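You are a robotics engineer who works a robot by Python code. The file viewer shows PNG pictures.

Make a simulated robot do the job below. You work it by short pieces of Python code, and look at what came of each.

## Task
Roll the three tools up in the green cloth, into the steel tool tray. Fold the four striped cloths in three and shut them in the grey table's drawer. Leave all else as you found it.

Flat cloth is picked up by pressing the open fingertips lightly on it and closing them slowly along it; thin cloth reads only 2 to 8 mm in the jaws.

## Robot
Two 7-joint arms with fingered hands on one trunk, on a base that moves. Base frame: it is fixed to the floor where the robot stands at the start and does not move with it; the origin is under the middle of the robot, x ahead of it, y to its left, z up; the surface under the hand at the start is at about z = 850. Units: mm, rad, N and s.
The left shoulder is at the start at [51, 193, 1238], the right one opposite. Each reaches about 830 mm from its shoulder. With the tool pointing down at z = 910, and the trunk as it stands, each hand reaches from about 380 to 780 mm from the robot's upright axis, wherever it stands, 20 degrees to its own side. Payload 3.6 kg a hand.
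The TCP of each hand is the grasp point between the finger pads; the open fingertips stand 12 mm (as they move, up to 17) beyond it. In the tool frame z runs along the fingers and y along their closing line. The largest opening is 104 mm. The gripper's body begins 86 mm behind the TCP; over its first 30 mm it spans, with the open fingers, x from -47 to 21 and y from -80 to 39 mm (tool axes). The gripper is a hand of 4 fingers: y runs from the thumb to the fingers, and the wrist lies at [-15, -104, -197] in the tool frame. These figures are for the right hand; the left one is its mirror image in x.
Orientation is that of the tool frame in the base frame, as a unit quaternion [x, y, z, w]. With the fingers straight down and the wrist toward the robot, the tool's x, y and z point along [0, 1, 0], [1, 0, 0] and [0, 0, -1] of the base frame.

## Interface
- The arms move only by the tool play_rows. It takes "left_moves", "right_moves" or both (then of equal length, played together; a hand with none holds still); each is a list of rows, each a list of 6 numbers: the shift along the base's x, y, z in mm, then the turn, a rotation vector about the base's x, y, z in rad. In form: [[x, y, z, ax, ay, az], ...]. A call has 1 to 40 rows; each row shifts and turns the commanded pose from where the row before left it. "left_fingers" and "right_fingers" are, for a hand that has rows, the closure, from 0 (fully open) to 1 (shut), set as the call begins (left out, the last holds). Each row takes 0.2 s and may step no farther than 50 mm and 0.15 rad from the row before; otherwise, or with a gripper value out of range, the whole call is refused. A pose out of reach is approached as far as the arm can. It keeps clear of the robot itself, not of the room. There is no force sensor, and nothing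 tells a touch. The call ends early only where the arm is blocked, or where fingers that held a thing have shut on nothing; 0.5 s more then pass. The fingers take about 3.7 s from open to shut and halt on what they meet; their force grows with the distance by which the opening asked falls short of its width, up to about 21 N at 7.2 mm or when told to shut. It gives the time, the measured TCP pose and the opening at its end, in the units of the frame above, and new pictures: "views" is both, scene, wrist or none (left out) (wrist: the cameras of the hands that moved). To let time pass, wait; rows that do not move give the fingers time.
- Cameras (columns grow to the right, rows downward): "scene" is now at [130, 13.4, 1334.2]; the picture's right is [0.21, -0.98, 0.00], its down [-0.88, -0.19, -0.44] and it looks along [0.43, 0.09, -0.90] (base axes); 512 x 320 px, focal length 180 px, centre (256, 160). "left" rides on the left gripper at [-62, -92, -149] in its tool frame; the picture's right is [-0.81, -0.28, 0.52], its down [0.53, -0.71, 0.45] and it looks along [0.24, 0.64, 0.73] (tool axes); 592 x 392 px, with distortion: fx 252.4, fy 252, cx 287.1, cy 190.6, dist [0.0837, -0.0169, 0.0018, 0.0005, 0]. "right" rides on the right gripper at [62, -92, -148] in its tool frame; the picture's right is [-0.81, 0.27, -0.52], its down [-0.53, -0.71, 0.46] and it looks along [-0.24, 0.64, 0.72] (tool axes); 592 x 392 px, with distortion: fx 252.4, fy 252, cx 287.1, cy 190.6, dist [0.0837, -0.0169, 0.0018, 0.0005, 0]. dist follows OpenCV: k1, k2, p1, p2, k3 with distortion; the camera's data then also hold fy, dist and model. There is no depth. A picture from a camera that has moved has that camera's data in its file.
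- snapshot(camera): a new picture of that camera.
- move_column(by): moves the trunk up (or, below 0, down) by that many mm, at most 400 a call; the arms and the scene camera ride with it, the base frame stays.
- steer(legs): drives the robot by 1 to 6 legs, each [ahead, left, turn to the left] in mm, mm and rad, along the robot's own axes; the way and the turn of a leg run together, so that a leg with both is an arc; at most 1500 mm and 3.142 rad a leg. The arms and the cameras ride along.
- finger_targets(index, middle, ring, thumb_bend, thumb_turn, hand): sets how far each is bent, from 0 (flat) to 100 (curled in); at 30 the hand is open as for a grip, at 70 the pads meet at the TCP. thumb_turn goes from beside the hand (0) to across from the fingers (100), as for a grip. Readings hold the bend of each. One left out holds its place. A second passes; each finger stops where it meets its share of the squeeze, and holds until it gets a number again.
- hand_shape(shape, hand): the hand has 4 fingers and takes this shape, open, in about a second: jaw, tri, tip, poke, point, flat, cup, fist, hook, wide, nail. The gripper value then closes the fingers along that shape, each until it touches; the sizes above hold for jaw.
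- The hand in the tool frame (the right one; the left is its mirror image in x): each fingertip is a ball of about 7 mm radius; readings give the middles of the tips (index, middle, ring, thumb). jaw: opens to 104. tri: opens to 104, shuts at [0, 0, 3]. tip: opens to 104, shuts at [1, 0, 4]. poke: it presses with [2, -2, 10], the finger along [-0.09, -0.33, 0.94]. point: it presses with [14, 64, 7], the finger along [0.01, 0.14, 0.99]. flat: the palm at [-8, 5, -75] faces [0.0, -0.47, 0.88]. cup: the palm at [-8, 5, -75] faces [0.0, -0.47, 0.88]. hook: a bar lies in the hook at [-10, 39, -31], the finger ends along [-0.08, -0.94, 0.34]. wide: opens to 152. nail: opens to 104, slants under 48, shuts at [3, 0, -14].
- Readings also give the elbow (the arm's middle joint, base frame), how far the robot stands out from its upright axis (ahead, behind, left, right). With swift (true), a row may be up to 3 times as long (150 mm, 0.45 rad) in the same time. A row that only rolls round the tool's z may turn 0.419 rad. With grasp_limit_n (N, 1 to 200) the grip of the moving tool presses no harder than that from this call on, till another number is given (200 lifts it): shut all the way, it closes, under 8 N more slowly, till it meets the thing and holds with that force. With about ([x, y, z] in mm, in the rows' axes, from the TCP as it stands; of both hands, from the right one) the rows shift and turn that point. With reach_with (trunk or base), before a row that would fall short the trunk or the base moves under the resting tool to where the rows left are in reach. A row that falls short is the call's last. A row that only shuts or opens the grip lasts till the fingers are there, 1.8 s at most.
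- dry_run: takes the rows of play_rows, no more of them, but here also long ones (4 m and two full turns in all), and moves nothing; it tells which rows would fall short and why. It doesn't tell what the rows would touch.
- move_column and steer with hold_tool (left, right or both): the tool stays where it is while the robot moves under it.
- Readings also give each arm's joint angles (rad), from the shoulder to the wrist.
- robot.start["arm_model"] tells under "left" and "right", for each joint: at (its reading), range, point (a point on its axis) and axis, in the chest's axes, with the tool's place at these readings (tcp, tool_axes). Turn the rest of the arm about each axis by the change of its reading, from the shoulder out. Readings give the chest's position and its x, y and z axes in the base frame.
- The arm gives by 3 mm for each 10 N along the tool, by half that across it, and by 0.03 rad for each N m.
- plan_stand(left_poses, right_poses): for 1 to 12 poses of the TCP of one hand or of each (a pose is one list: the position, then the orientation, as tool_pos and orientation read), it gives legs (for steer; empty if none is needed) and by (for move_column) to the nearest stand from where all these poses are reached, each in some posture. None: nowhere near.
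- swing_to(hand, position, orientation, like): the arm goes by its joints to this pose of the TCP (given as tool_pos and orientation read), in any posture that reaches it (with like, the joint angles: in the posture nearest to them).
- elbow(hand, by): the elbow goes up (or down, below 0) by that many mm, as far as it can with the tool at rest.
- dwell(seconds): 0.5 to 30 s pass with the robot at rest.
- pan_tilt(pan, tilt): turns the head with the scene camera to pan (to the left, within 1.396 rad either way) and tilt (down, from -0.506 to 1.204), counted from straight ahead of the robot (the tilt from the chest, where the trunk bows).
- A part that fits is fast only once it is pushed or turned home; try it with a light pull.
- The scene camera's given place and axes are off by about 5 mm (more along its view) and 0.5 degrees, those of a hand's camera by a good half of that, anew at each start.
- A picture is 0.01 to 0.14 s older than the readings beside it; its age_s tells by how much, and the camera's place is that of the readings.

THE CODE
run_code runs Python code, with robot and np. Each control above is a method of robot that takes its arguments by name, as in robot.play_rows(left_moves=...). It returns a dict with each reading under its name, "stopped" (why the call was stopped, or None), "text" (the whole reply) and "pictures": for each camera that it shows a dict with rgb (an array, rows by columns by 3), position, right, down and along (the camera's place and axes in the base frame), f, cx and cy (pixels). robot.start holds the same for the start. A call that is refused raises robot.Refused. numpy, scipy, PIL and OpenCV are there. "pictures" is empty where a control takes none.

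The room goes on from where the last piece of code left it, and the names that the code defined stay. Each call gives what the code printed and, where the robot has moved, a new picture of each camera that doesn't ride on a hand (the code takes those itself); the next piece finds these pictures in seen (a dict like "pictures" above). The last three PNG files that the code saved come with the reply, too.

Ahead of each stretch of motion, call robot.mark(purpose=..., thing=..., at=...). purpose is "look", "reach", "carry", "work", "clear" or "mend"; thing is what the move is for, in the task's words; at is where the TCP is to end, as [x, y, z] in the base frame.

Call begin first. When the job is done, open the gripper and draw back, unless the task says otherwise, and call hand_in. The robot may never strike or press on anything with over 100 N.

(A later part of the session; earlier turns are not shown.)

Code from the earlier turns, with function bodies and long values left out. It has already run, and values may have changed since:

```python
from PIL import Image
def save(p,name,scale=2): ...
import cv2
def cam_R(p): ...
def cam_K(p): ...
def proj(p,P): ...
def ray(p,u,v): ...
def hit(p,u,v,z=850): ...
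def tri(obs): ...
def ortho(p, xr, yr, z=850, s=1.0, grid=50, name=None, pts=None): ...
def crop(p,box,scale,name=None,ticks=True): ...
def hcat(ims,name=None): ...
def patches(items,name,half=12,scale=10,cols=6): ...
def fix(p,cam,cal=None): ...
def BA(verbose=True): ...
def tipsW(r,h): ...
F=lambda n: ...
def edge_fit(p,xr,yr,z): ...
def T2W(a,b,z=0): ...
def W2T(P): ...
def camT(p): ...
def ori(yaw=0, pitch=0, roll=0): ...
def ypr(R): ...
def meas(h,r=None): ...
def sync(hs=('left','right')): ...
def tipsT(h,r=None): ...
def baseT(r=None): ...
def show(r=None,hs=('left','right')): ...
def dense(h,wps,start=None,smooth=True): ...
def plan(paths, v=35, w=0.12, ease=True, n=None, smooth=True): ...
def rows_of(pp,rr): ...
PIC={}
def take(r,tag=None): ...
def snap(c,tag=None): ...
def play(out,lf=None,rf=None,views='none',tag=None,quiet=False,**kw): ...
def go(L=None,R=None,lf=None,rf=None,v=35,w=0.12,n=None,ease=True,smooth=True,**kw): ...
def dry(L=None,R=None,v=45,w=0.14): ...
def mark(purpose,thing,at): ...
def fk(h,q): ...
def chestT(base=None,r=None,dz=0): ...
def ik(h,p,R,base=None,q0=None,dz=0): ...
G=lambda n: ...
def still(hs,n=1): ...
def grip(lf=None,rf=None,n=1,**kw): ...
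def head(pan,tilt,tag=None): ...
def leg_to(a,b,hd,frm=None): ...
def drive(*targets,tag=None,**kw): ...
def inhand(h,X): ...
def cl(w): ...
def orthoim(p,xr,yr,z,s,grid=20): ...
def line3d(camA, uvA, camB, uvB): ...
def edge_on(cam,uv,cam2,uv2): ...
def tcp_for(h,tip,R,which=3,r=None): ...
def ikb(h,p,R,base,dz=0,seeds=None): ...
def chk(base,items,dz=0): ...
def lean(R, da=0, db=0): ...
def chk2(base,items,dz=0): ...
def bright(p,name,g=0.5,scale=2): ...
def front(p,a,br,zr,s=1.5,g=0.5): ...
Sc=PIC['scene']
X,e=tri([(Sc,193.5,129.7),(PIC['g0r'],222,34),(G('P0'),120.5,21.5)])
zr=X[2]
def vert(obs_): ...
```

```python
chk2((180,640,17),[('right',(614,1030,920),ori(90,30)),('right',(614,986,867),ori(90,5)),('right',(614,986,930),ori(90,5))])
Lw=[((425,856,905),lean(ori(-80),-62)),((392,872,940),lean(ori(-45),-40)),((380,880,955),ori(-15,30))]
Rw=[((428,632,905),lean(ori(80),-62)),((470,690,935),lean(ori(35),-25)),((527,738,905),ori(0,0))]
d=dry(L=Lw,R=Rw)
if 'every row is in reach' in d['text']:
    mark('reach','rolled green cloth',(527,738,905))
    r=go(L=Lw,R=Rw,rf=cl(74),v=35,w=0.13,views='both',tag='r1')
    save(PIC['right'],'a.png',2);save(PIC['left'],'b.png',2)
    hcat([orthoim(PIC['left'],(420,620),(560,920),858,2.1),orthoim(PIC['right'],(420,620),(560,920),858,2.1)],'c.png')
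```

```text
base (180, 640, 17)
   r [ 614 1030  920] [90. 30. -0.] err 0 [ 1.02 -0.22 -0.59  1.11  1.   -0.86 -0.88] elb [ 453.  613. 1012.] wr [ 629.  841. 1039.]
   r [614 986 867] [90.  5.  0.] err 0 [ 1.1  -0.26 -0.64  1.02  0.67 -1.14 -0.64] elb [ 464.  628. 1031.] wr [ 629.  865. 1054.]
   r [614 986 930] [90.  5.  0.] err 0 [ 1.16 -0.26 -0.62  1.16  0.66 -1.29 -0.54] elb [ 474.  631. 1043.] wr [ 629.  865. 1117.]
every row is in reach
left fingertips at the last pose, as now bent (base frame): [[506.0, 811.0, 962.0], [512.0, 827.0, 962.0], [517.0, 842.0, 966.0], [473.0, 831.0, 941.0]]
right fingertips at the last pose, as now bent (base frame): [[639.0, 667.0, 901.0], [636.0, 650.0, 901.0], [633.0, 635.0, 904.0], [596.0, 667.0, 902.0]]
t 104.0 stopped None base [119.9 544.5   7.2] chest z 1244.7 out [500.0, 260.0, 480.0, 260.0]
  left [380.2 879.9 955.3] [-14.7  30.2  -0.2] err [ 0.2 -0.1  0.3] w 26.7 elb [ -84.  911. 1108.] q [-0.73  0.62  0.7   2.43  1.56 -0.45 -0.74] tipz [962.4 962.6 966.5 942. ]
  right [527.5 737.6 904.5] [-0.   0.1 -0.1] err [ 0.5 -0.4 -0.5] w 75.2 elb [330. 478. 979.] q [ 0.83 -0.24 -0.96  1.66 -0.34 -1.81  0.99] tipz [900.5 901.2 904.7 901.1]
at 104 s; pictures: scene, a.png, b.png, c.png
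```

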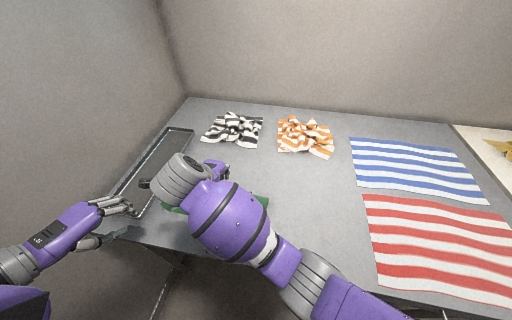

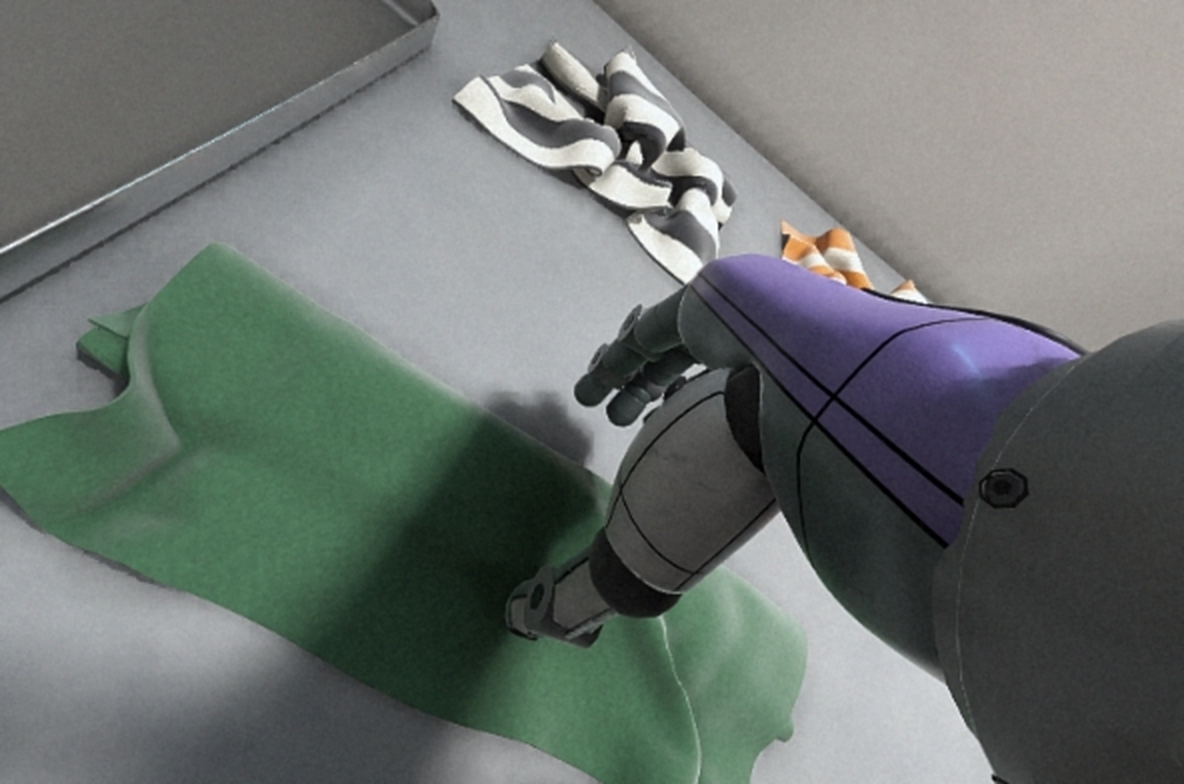

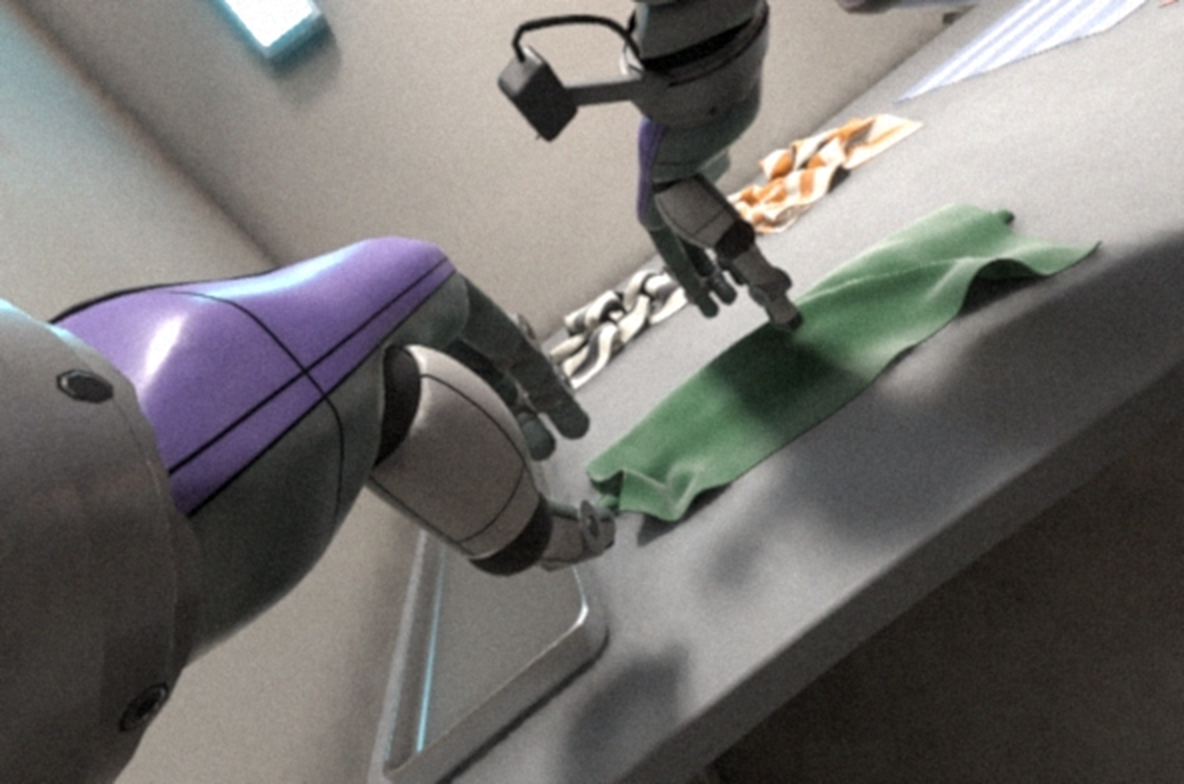

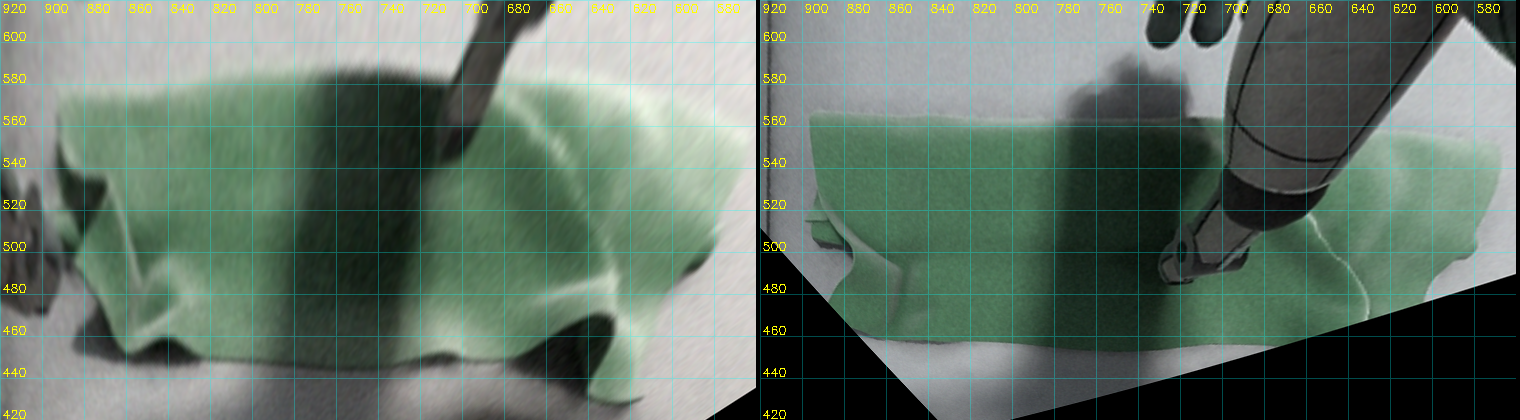

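```python
mark('reach','rolled green cloth',(529,741,864.5))
r=go(R=[((529,741,864.5),ori(0,0.5))],v=14,quiet=True);show(r,['right'])
r=grip(rf=1.0,n=10,views='wrist')
print(r['right_fingertips'],r['right_bend'])
save(PIC['right'],'a.png',2);save(snap('left'),'b.png',2)
```

```text
t 105.5 stopped None base [119.9 544.5   7.2] chest z 1244.4 out [500.0, 260.0, 480.0, 260.0]
  right [529.2 739.8 863.5] [ 0.   0.7 -0.1] err [ 0.2 -1.2 -1. ] w 75.2 elb [350. 456. 981.] q [ 0.9  -0.16 -1.09  1.58 -0.22 -1.73  1.17] tipz [859.9 860.6 864.2 859.7]
t 110.6 stopped None base [119.9 544.5   7.2] chest z 1244.4 out [470.0, 260.0, 480.0, 260.0]
  right [529.3 740.  864.4] [ 0.   0.7 -0.1] err [ 0.3 -1.  -0.1] w 6.6 elb [350. 456. 981.] q [ 0.9  -0.16 -1.09  1.58 -0.22 -1.73  1.17] tipz [859.5 859.8 863.8 861.2]
[[6.8, 5.7, 5.0], [-13.1, 2.3, 4.7], [-26.9, 2.2, 0.7], [3.9, -39.4, 2.7]] [67.0, 70.0, 72.0, 55.0, 98.0]
at 111 s; pictures: scene, a.png, b.png
```

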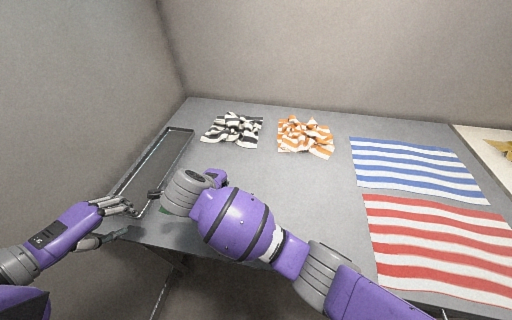

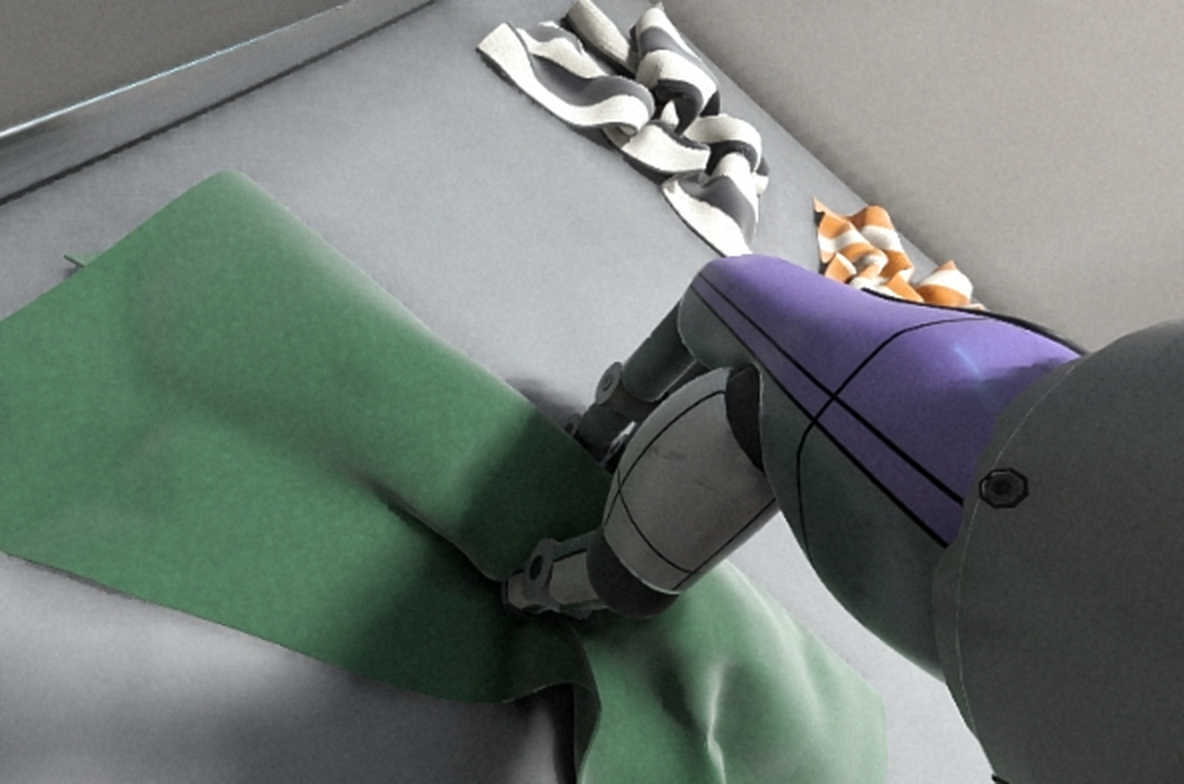

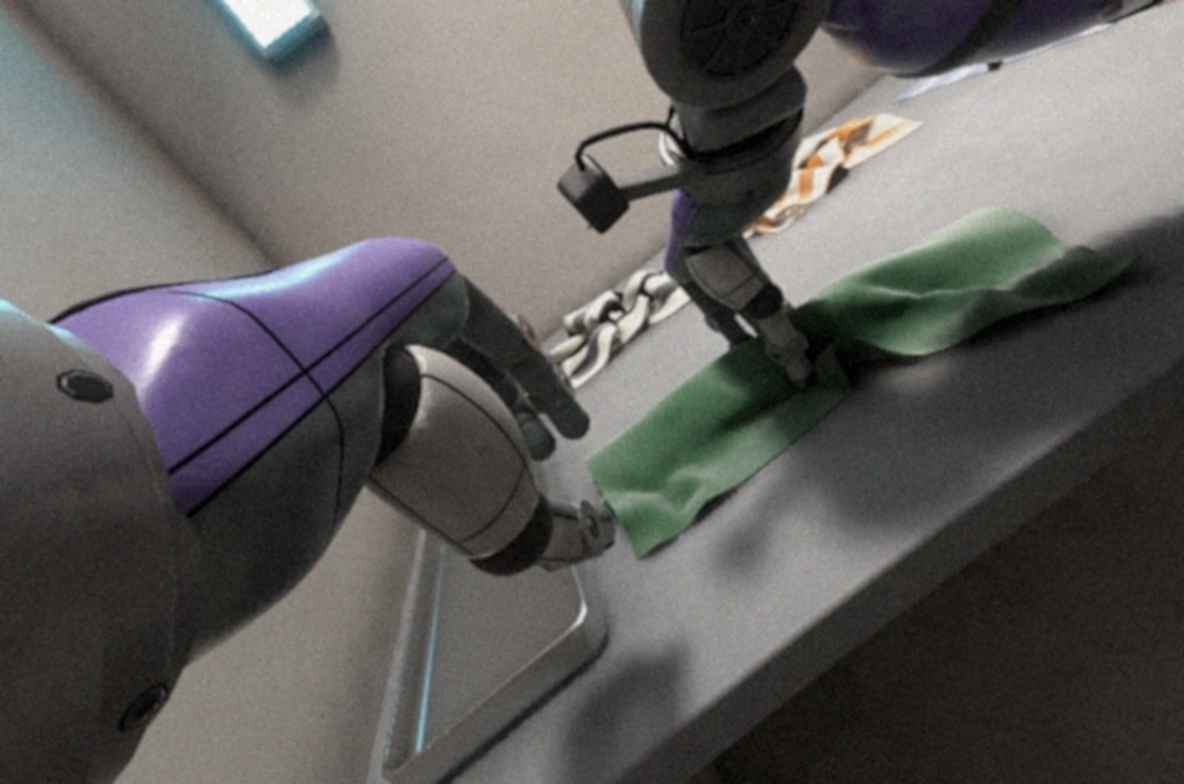

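```python
mark('carry','rolled green cloth',(529,741,915))
r=go(R=[((529,741,915),None)],v=9,views='both')
print(r['right_fingertips'],r['right_bend'])
save(PIC['right'],'a.png',2);save(snap('left'),'b.png',2)
```

```text
t 112.7 stopped None base [119.9 544.5   7.2] chest z 1244.7 out [470.0, 260.0, 480.0, 260.0]
  right [529.1 740.3 914.3] [ 0.   0.4 -0.2] err [ 0.1 -0.7 -0.7] w 6.6 elb [ 405.  451. 1022.] q [ 1.13 -0.11 -1.22  1.66  0.04 -1.88  1.33] tipz [909.3 908.8 915.5 911.3]
[[6.8, 5.7, 5.0], [-14.2, 2.2, 5.6], [-26.9, 2.4, -1.1], [3.9, -39.4, 2.7]] [67.0, 70.0, 72.0, 55.0, 98.0]
at 113 s; pictures: scene, a.png, b.png
```

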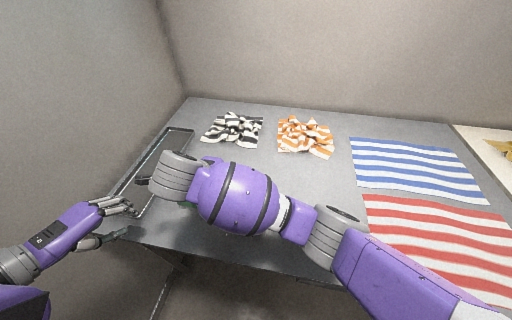

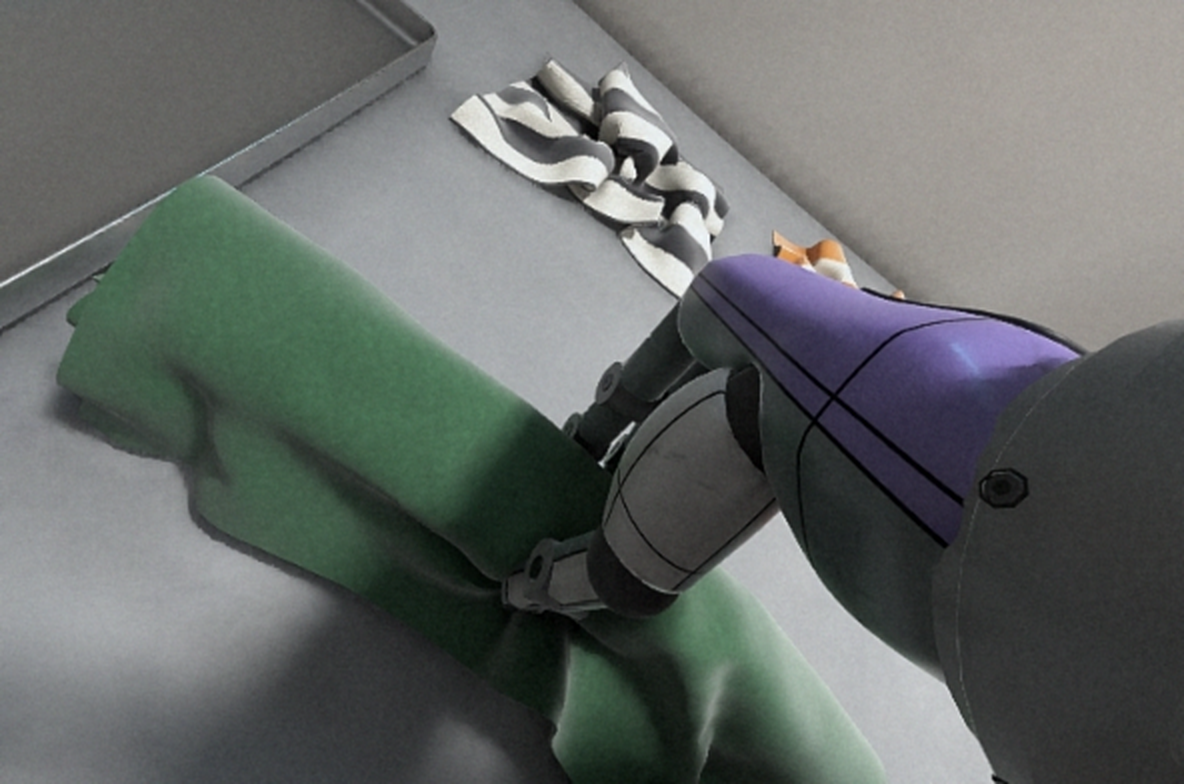

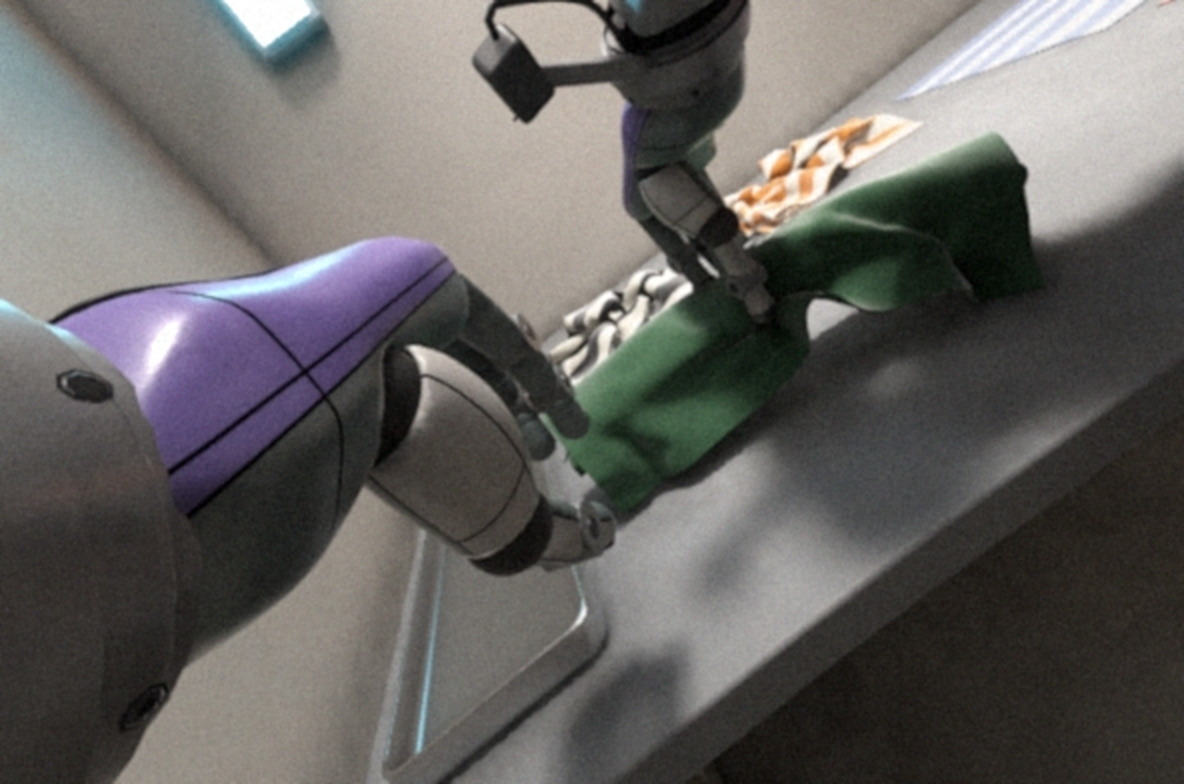

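```python
def hita(p,u,v,a):
    d=ray(p,u,v);o=p['position'];return o+d*(a-o[0])/d[0]
def hitb(p,u,v,b):
    d=ray(p,u,v);o=p['position'];return o+d*(b-o[1])/d[1]
Lc,Rc=PIC['left'],PIC['right']
for a in(505,515,525): print(a,[hita(Lc,*uv,a).round(0) for uv in [(497,67),(440,94),(395,115),(345,145),(290,195)]])
for z in(895,905,915): print(z,[hit(Rc,*uv,z).round(0) for uv in [(105,88),(170,140),(280,212),(28,188),(98,260)]])
print(tri([(Rc,100,260),(Lc,335,238)]))
crop(Lc,(260,50,540,280),5,'a.png');crop(PIC['scene'],(130,140,290,240),8,'b.png')
```

```text
505 [array([505., 568., 902.]), array([505., 641., 919.]), array([505., 699., 932.]), array([505., 768., 941.]), array([505., 858., 933.])]
515 [array([515., 558., 897.]), array([515., 633., 915.]), array([515., 694., 929.]), array([515., 765., 938.]), array([515., 858., 930.])]
525 [array([525., 548., 893.]), array([525., 626., 911.]), array([525., 688., 925.]), array([525., 762., 934.]), array([525., 858., 926.])]
895 [array([571., 903., 895.]), array([562., 850., 895.]), array([560., 748., 895.]), array([488., 880., 895.]), array([470., 833., 895.])]
905 [array([563., 898., 905.]), array([555., 848., 905.]), array([552., 751., 905.]), array([484., 876., 905.]), array([468., 831., 905.])]
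915 [array([555., 892., 915.]), array([547., 845., 915.]), array([545., 755., 915.]), array([481., 871., 915.]), array([466., 829., 915.])]
(array([479.001, 841.863, 862.506]), [8.416764429025525, 4.12580899284675])
at 113 s; pictures: a.png, b.png
```

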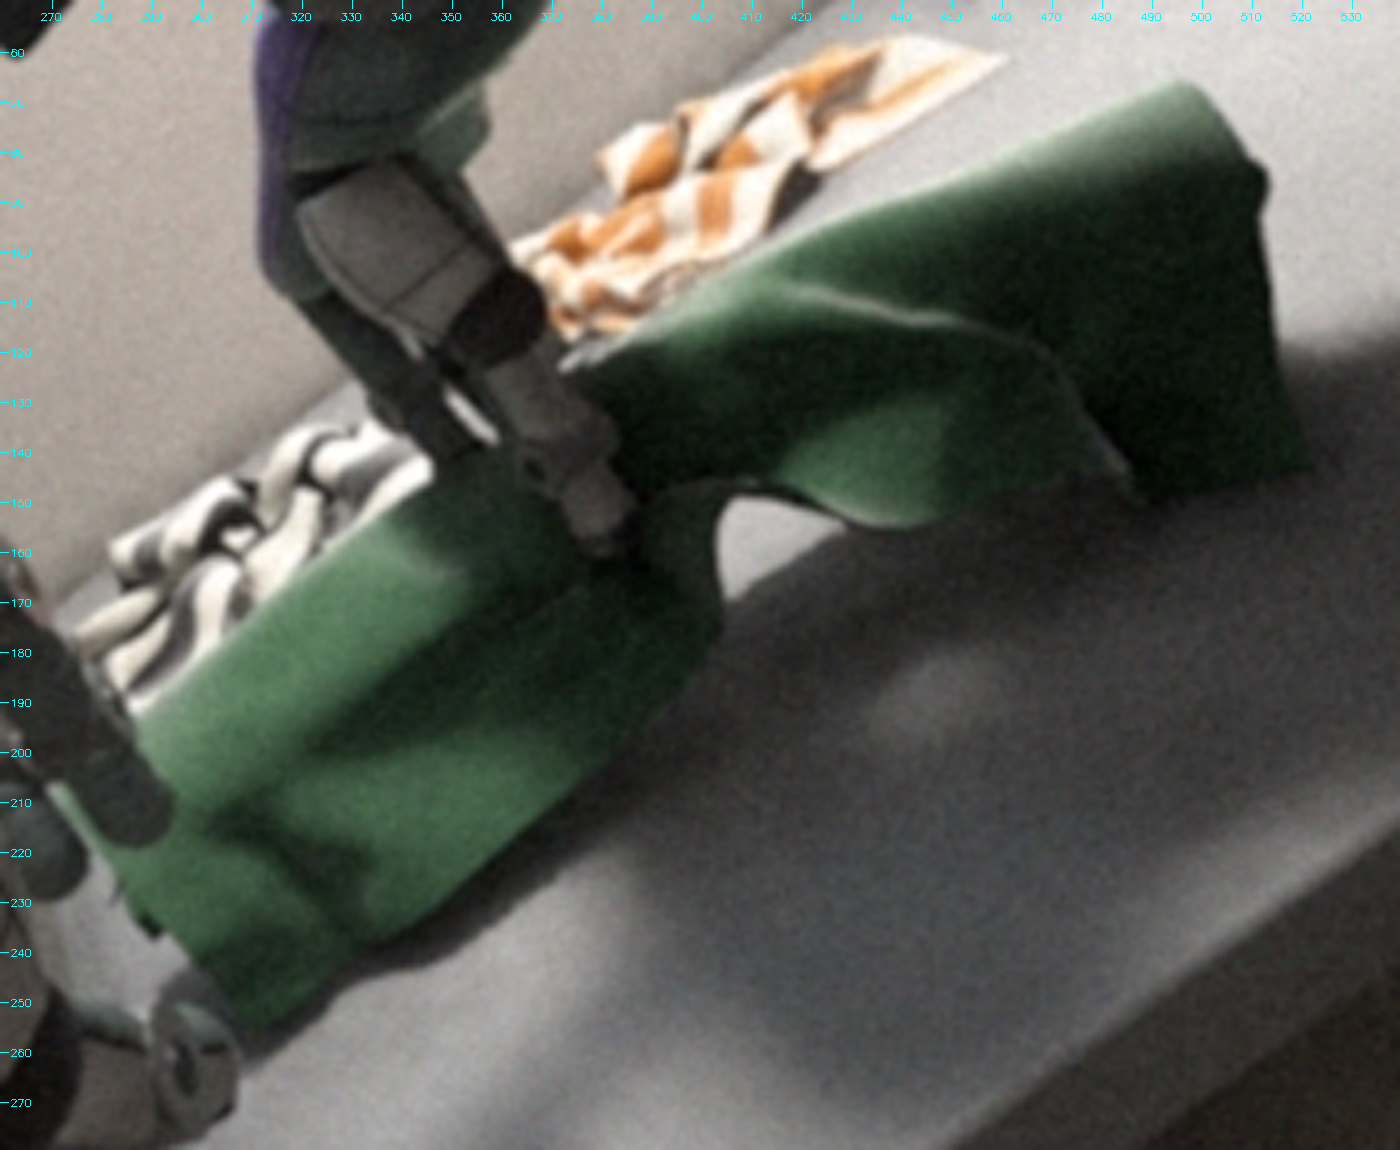

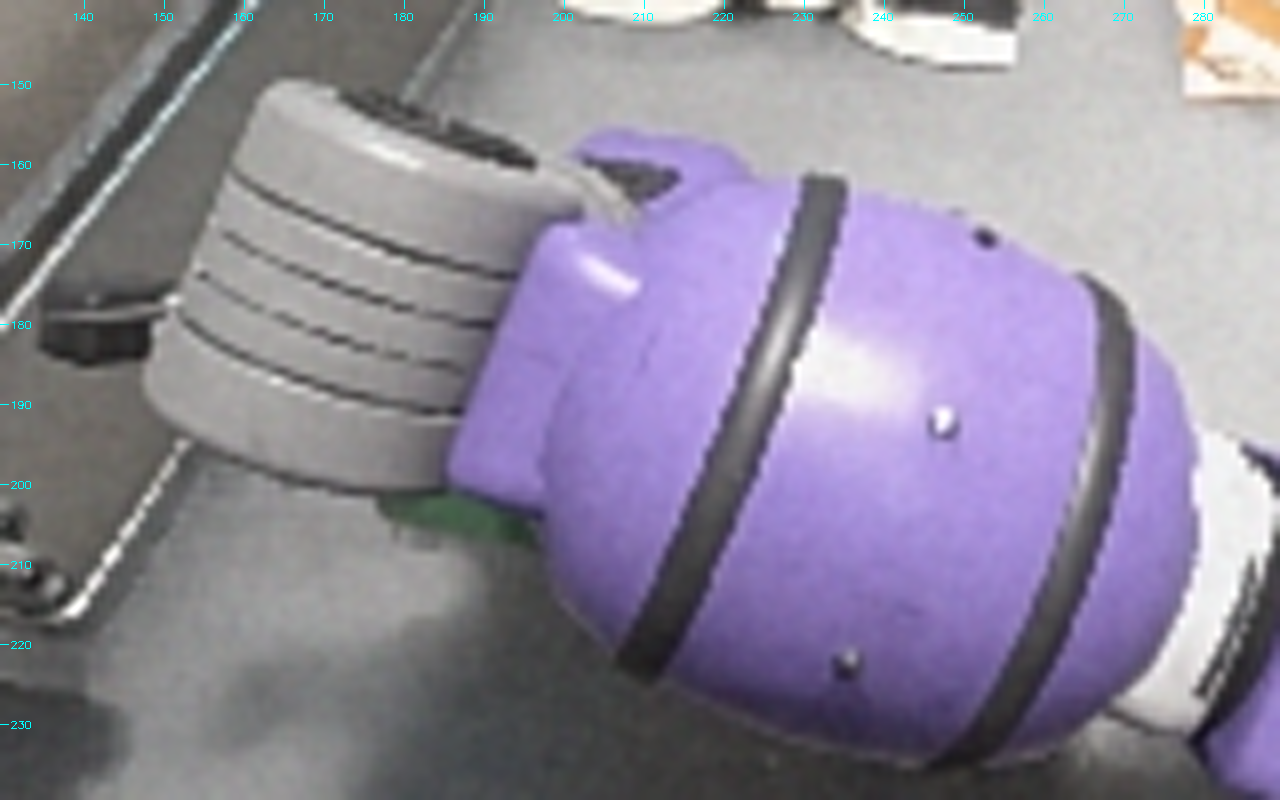

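```python
Rw=[((560,742,955),ori(8,0)),((610,765,975),ori(45,3)),((620,805,975),ori(88,6))]
d=dry(R=Rw)
mark('carry','rolled green cloth',(635,940,975))
r=go(R=Rw,v=25,w=0.1,views='both')
print(r['right_fingertips'])
save(PIC['right'],'a.png',2);save(snap('left'),'b.png',2)
```

```text
every row is in reach
right fingertips at the last pose, as now bent (base frame): [[712.0, 725.0, 970.0], [732.0, 720.0, 970.0], [745.0, 716.0, 976.0], [708.0, 680.0, 968.0]]
t 117.6 stopped None base [119.9 544.5   7.2] chest z 1244.4 out [580.0, 260.0, 480.0, 260.0]
  right [620.6 803.7 974.8] [87.8  6.1  0. ] err [ 0.6 -1.3 -0.2] w 6.6 elb [ 480.  434. 1126.] q [ 1.54 -0.03 -1.13  1.09  1.33 -1.06 -0.49] tipz [970.4 970.6 976.1 967.9]
[[6.8, 5.7, 5.0], [-13.1, 1.8, 4.4], [-26.9, 2.4, -1.1], [3.9, -39.4, 2.7]]
at 118 s; pictures: scene, a.png, b.png
```

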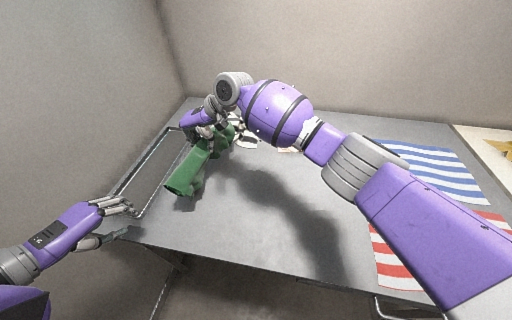

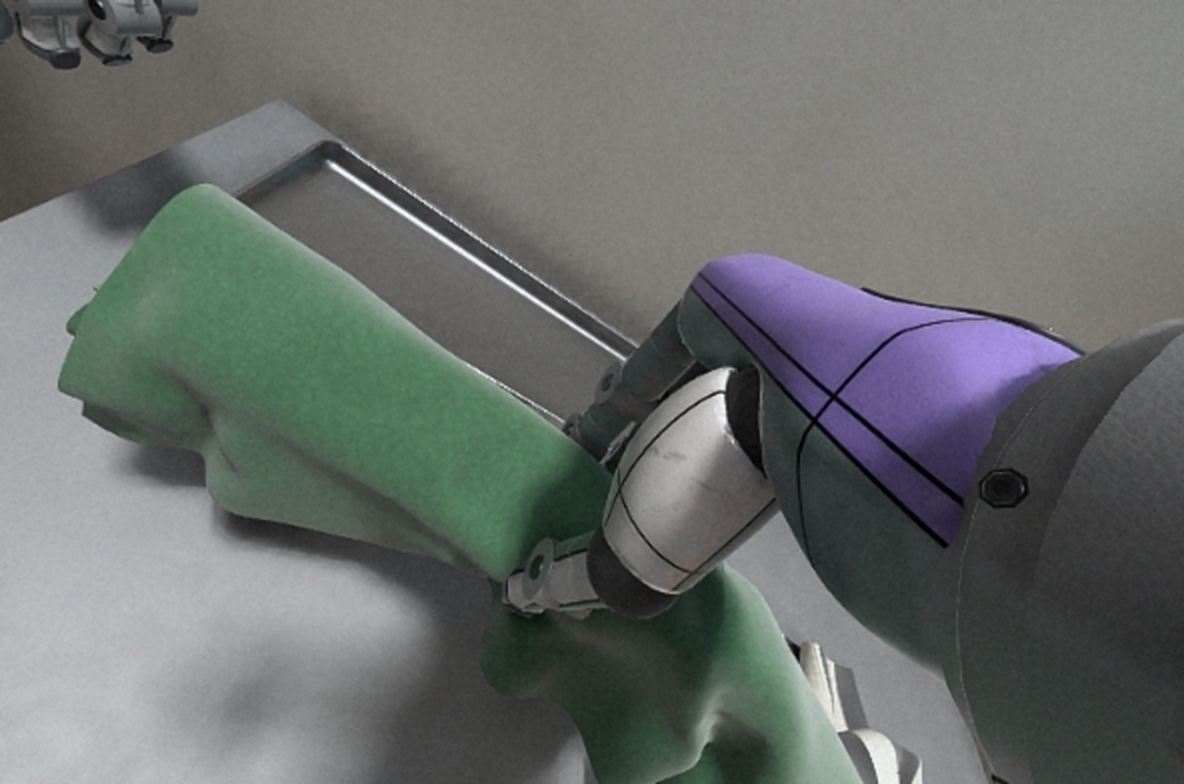

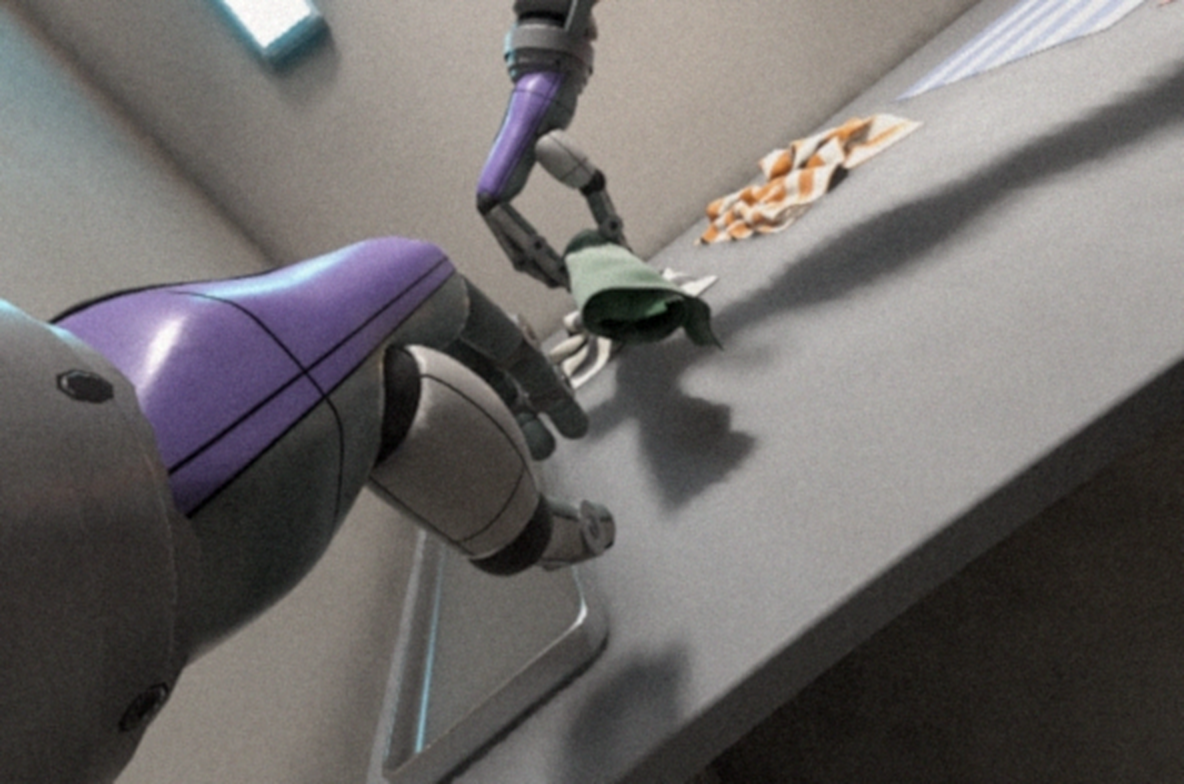

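```python
r=drive((185,605,16))
snap('left');snap('right')
crop(PIC['scene'],(120,90,280,240),6,'a.png');crop(PIC['left'],(230,80,400,230),6,'b.png');save(PIC['right'],'c.png',2)
```

```text
t 119.6 stopped None base [186.1 606.3  16.4] chest z 1244.4 out [580.0, 260.0, 480.0, 260.0]
  left [391.2 977.5 954.5] [-5.9 30.2 -0.2] err [0. 0. 0.] w 26.7 elb [ -73.  936. 1108.] q [-0.73  0.62  0.7   2.43  1.56 -0.44 -0.74] tipz [961.6 961.8 965.6 941.2]
  right [640.  940.  974.1] [96.6  6.   0. ] err [0. 0. 0.] w 6.6 elb [ 558.  552. 1126.] q [ 1.54 -0.03 -1.13  1.09  1.33 -1.06 -0.49] tipz [969.7 969.9 975.4 967.3]
at 120 s; pictures: scene, a.png, b.png, c.png
```

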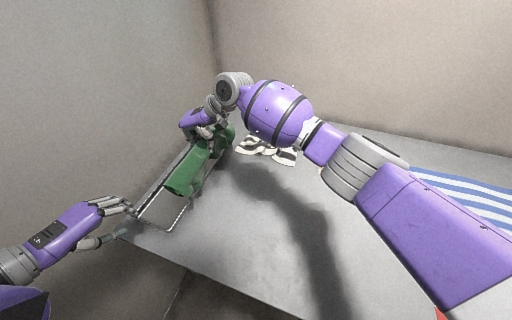

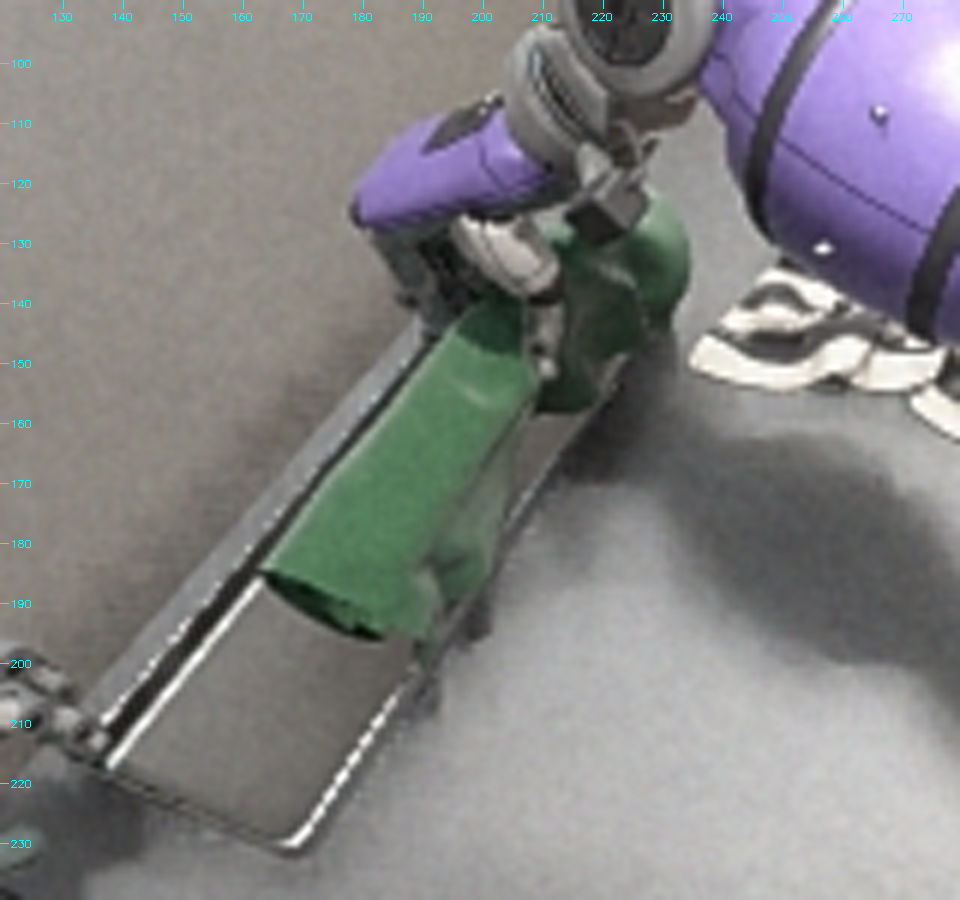

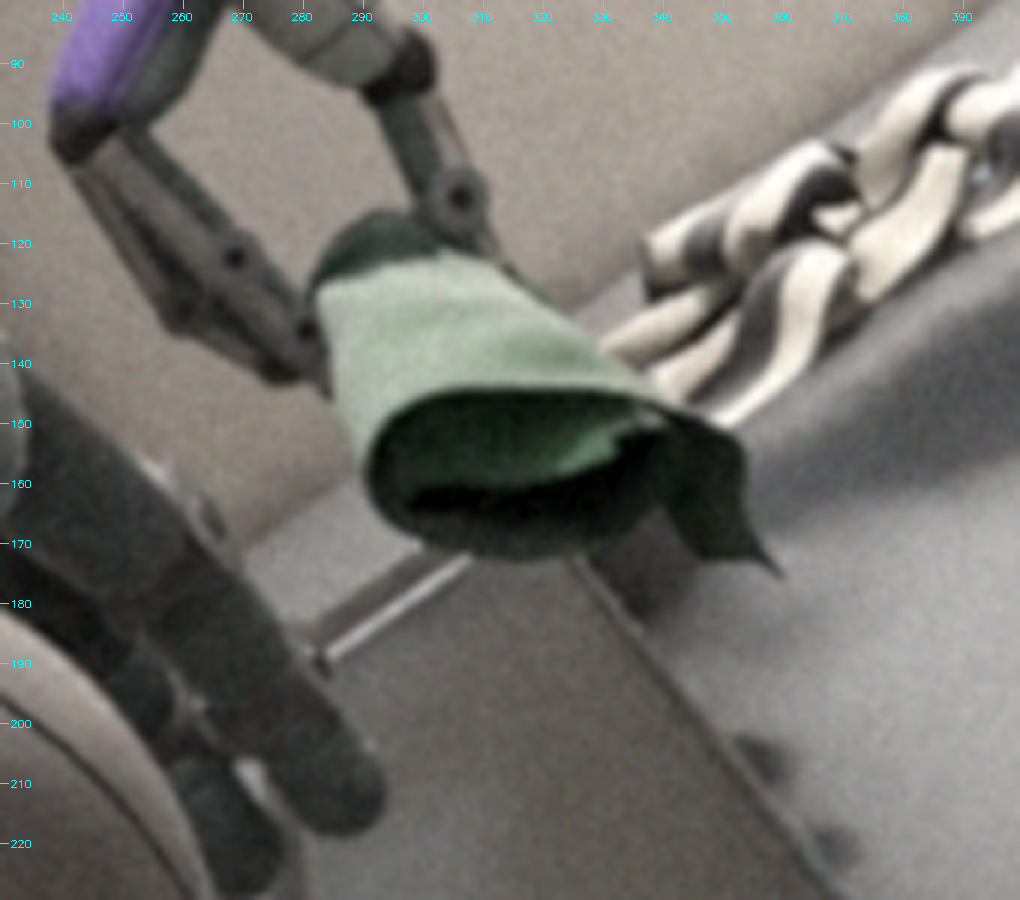

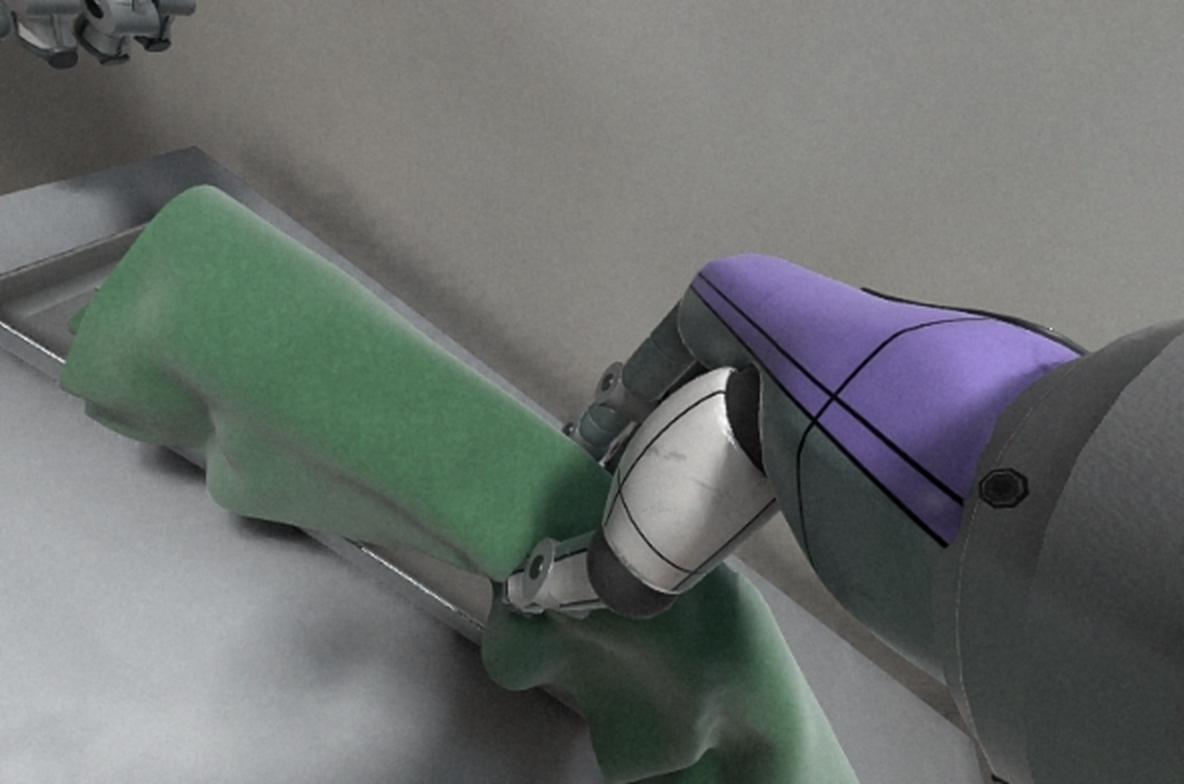

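```python
Sc,Lc,Rc=PIC['scene'],PIC['left'],PIC['right']
print(tri([(Sc,163,184.5),(Lc,296,147),(Rc,101,92)]))
print(tri([(Sc,183,195),(Lc,339,153),(Rc,34,163)]))
print(tri([(Sc,189,201),(Lc,359,175)]))
for z in(945,960,975): print(z,hit(Sc,228,122,z).round(0),hit(Sc,234.5,134,z).round(0),hit(Sc,232,143,z-30).round(0),hit(Sc,214,158,z-30).round(0))
print('tray',hit(Sc,168,231.5,870),hit(Sc,133,213,870))
```

```text
(array([488.877, 938.463, 982.544]), [1.4292578061461638, 3.382789215095339, 5.048594815615564])
(array([492.521, 900.375, 948.229]), [0.07063045459183383, 1.4871923704073744, 3.8268284844326708])
(array([496.477, 896.378, 912.886]), [0.0062537132219946745, 0.02999896026690393])
945 [811. 924. 945.] [757. 875. 945.] [741. 880. 915.] [657. 906. 915.]
960 [793. 914. 960.] [741. 866. 960.] [727. 872. 930.] [645. 897. 930.]
975 [775. 904. 975.] [725. 858. 975.] [713. 864. 945.] [634. 888. 945.]
tray [417.456 922.397 870.   ] [ 427.811 1047.54   870.   ]
at 120 s; pictures: none, as the robot has not moved
```

```python
W1=[((625,1015,960),ori(99,18)),((615,1058,930),ori(100,27))]
W2=[((615,1053,913),ori(100,26)),((615,1036,896),ori(100,22)),((615,1021,883),ori(100,18)),((615,1011,874),ori(100,14))]
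d=dry(R=W1+W2)
if 'every row is in reach' in d['text']:
    mark('carry','rolled green cloth',(615,1011,874))
    r=go(R=W1,v=22,w=0.08,views='both');snap('left')
    crop(PIC['scene'],(120,110,260,250),7,'a.png');save(PIC['left'],'b.png',2);save(PIC['right'],'c.png',2)
```

```text
right hand would fall short: row 3 (row 3: joint 2 at its end (1 is at the shoulder); short by 7.0 mm and 0.017 rad; another posture of the arm reaches the last pose; with reach_with the robot looks for a place from which the rows are in reach)
right fingertips at the last pose, as now bent (base frame): [[731.0, 929.0, 871.0], [751.0, 927.0, 870.0], [765.0, 927.0, 876.0], [736.0, 885.0, 862.0]]
at 120 s; pictures: scene
```

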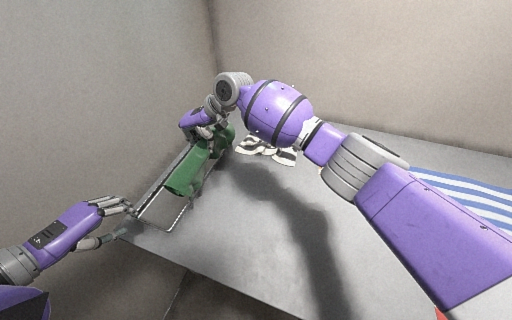

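```python
W1=[((626,1005,958),ori(98,24)),((615,1056,932),ori(99,35))]
W2=[((615,1052,916),ori(99,33)),((615,1036,899),ori(99,27)),((615,1021,886),ori(99,22)),((615,1011,877),ori(99,18))]
d=dry(R=W1+W2,v=20,w=0.08)
if 'every row is in reach' in d['text']:
    mark('carry','rolled green cloth',(615,1011,877))
    r=go(R=W1,v=22,w=0.08,views='both');snap('left')
    crop(PIC['scene'],(120,110,260,250),7,'a.png');save(PIC['left'],'b.png',2);save(PIC['right'],'c.png',2)
```

```text
every row is in reach
right fingertips at the last pose, as now bent (base frame): [[731.0, 930.0, 874.0], [751.0, 928.0, 873.0], [765.0, 926.0, 879.0], [736.0, 887.0, 862.0]]
t 121.9 stopped None base [186.5 606.6  16.4] chest z 1244.7 out [580.0, 260.0, 480.0, 260.0]
  right [ 614.4 1055.6  932.8] [99.2 35.4 -0.1] err [-0.6 -0.4  0.8] w 6.6 elb [ 495.  637. 1113.] q [ 1.44 -0.36 -1.13  0.39  2.17 -0.7  -1.54] tipz [932.  930.3 935.1 907.8]
at 122 s; pictures: scene, a.png, b.png, c.png
```

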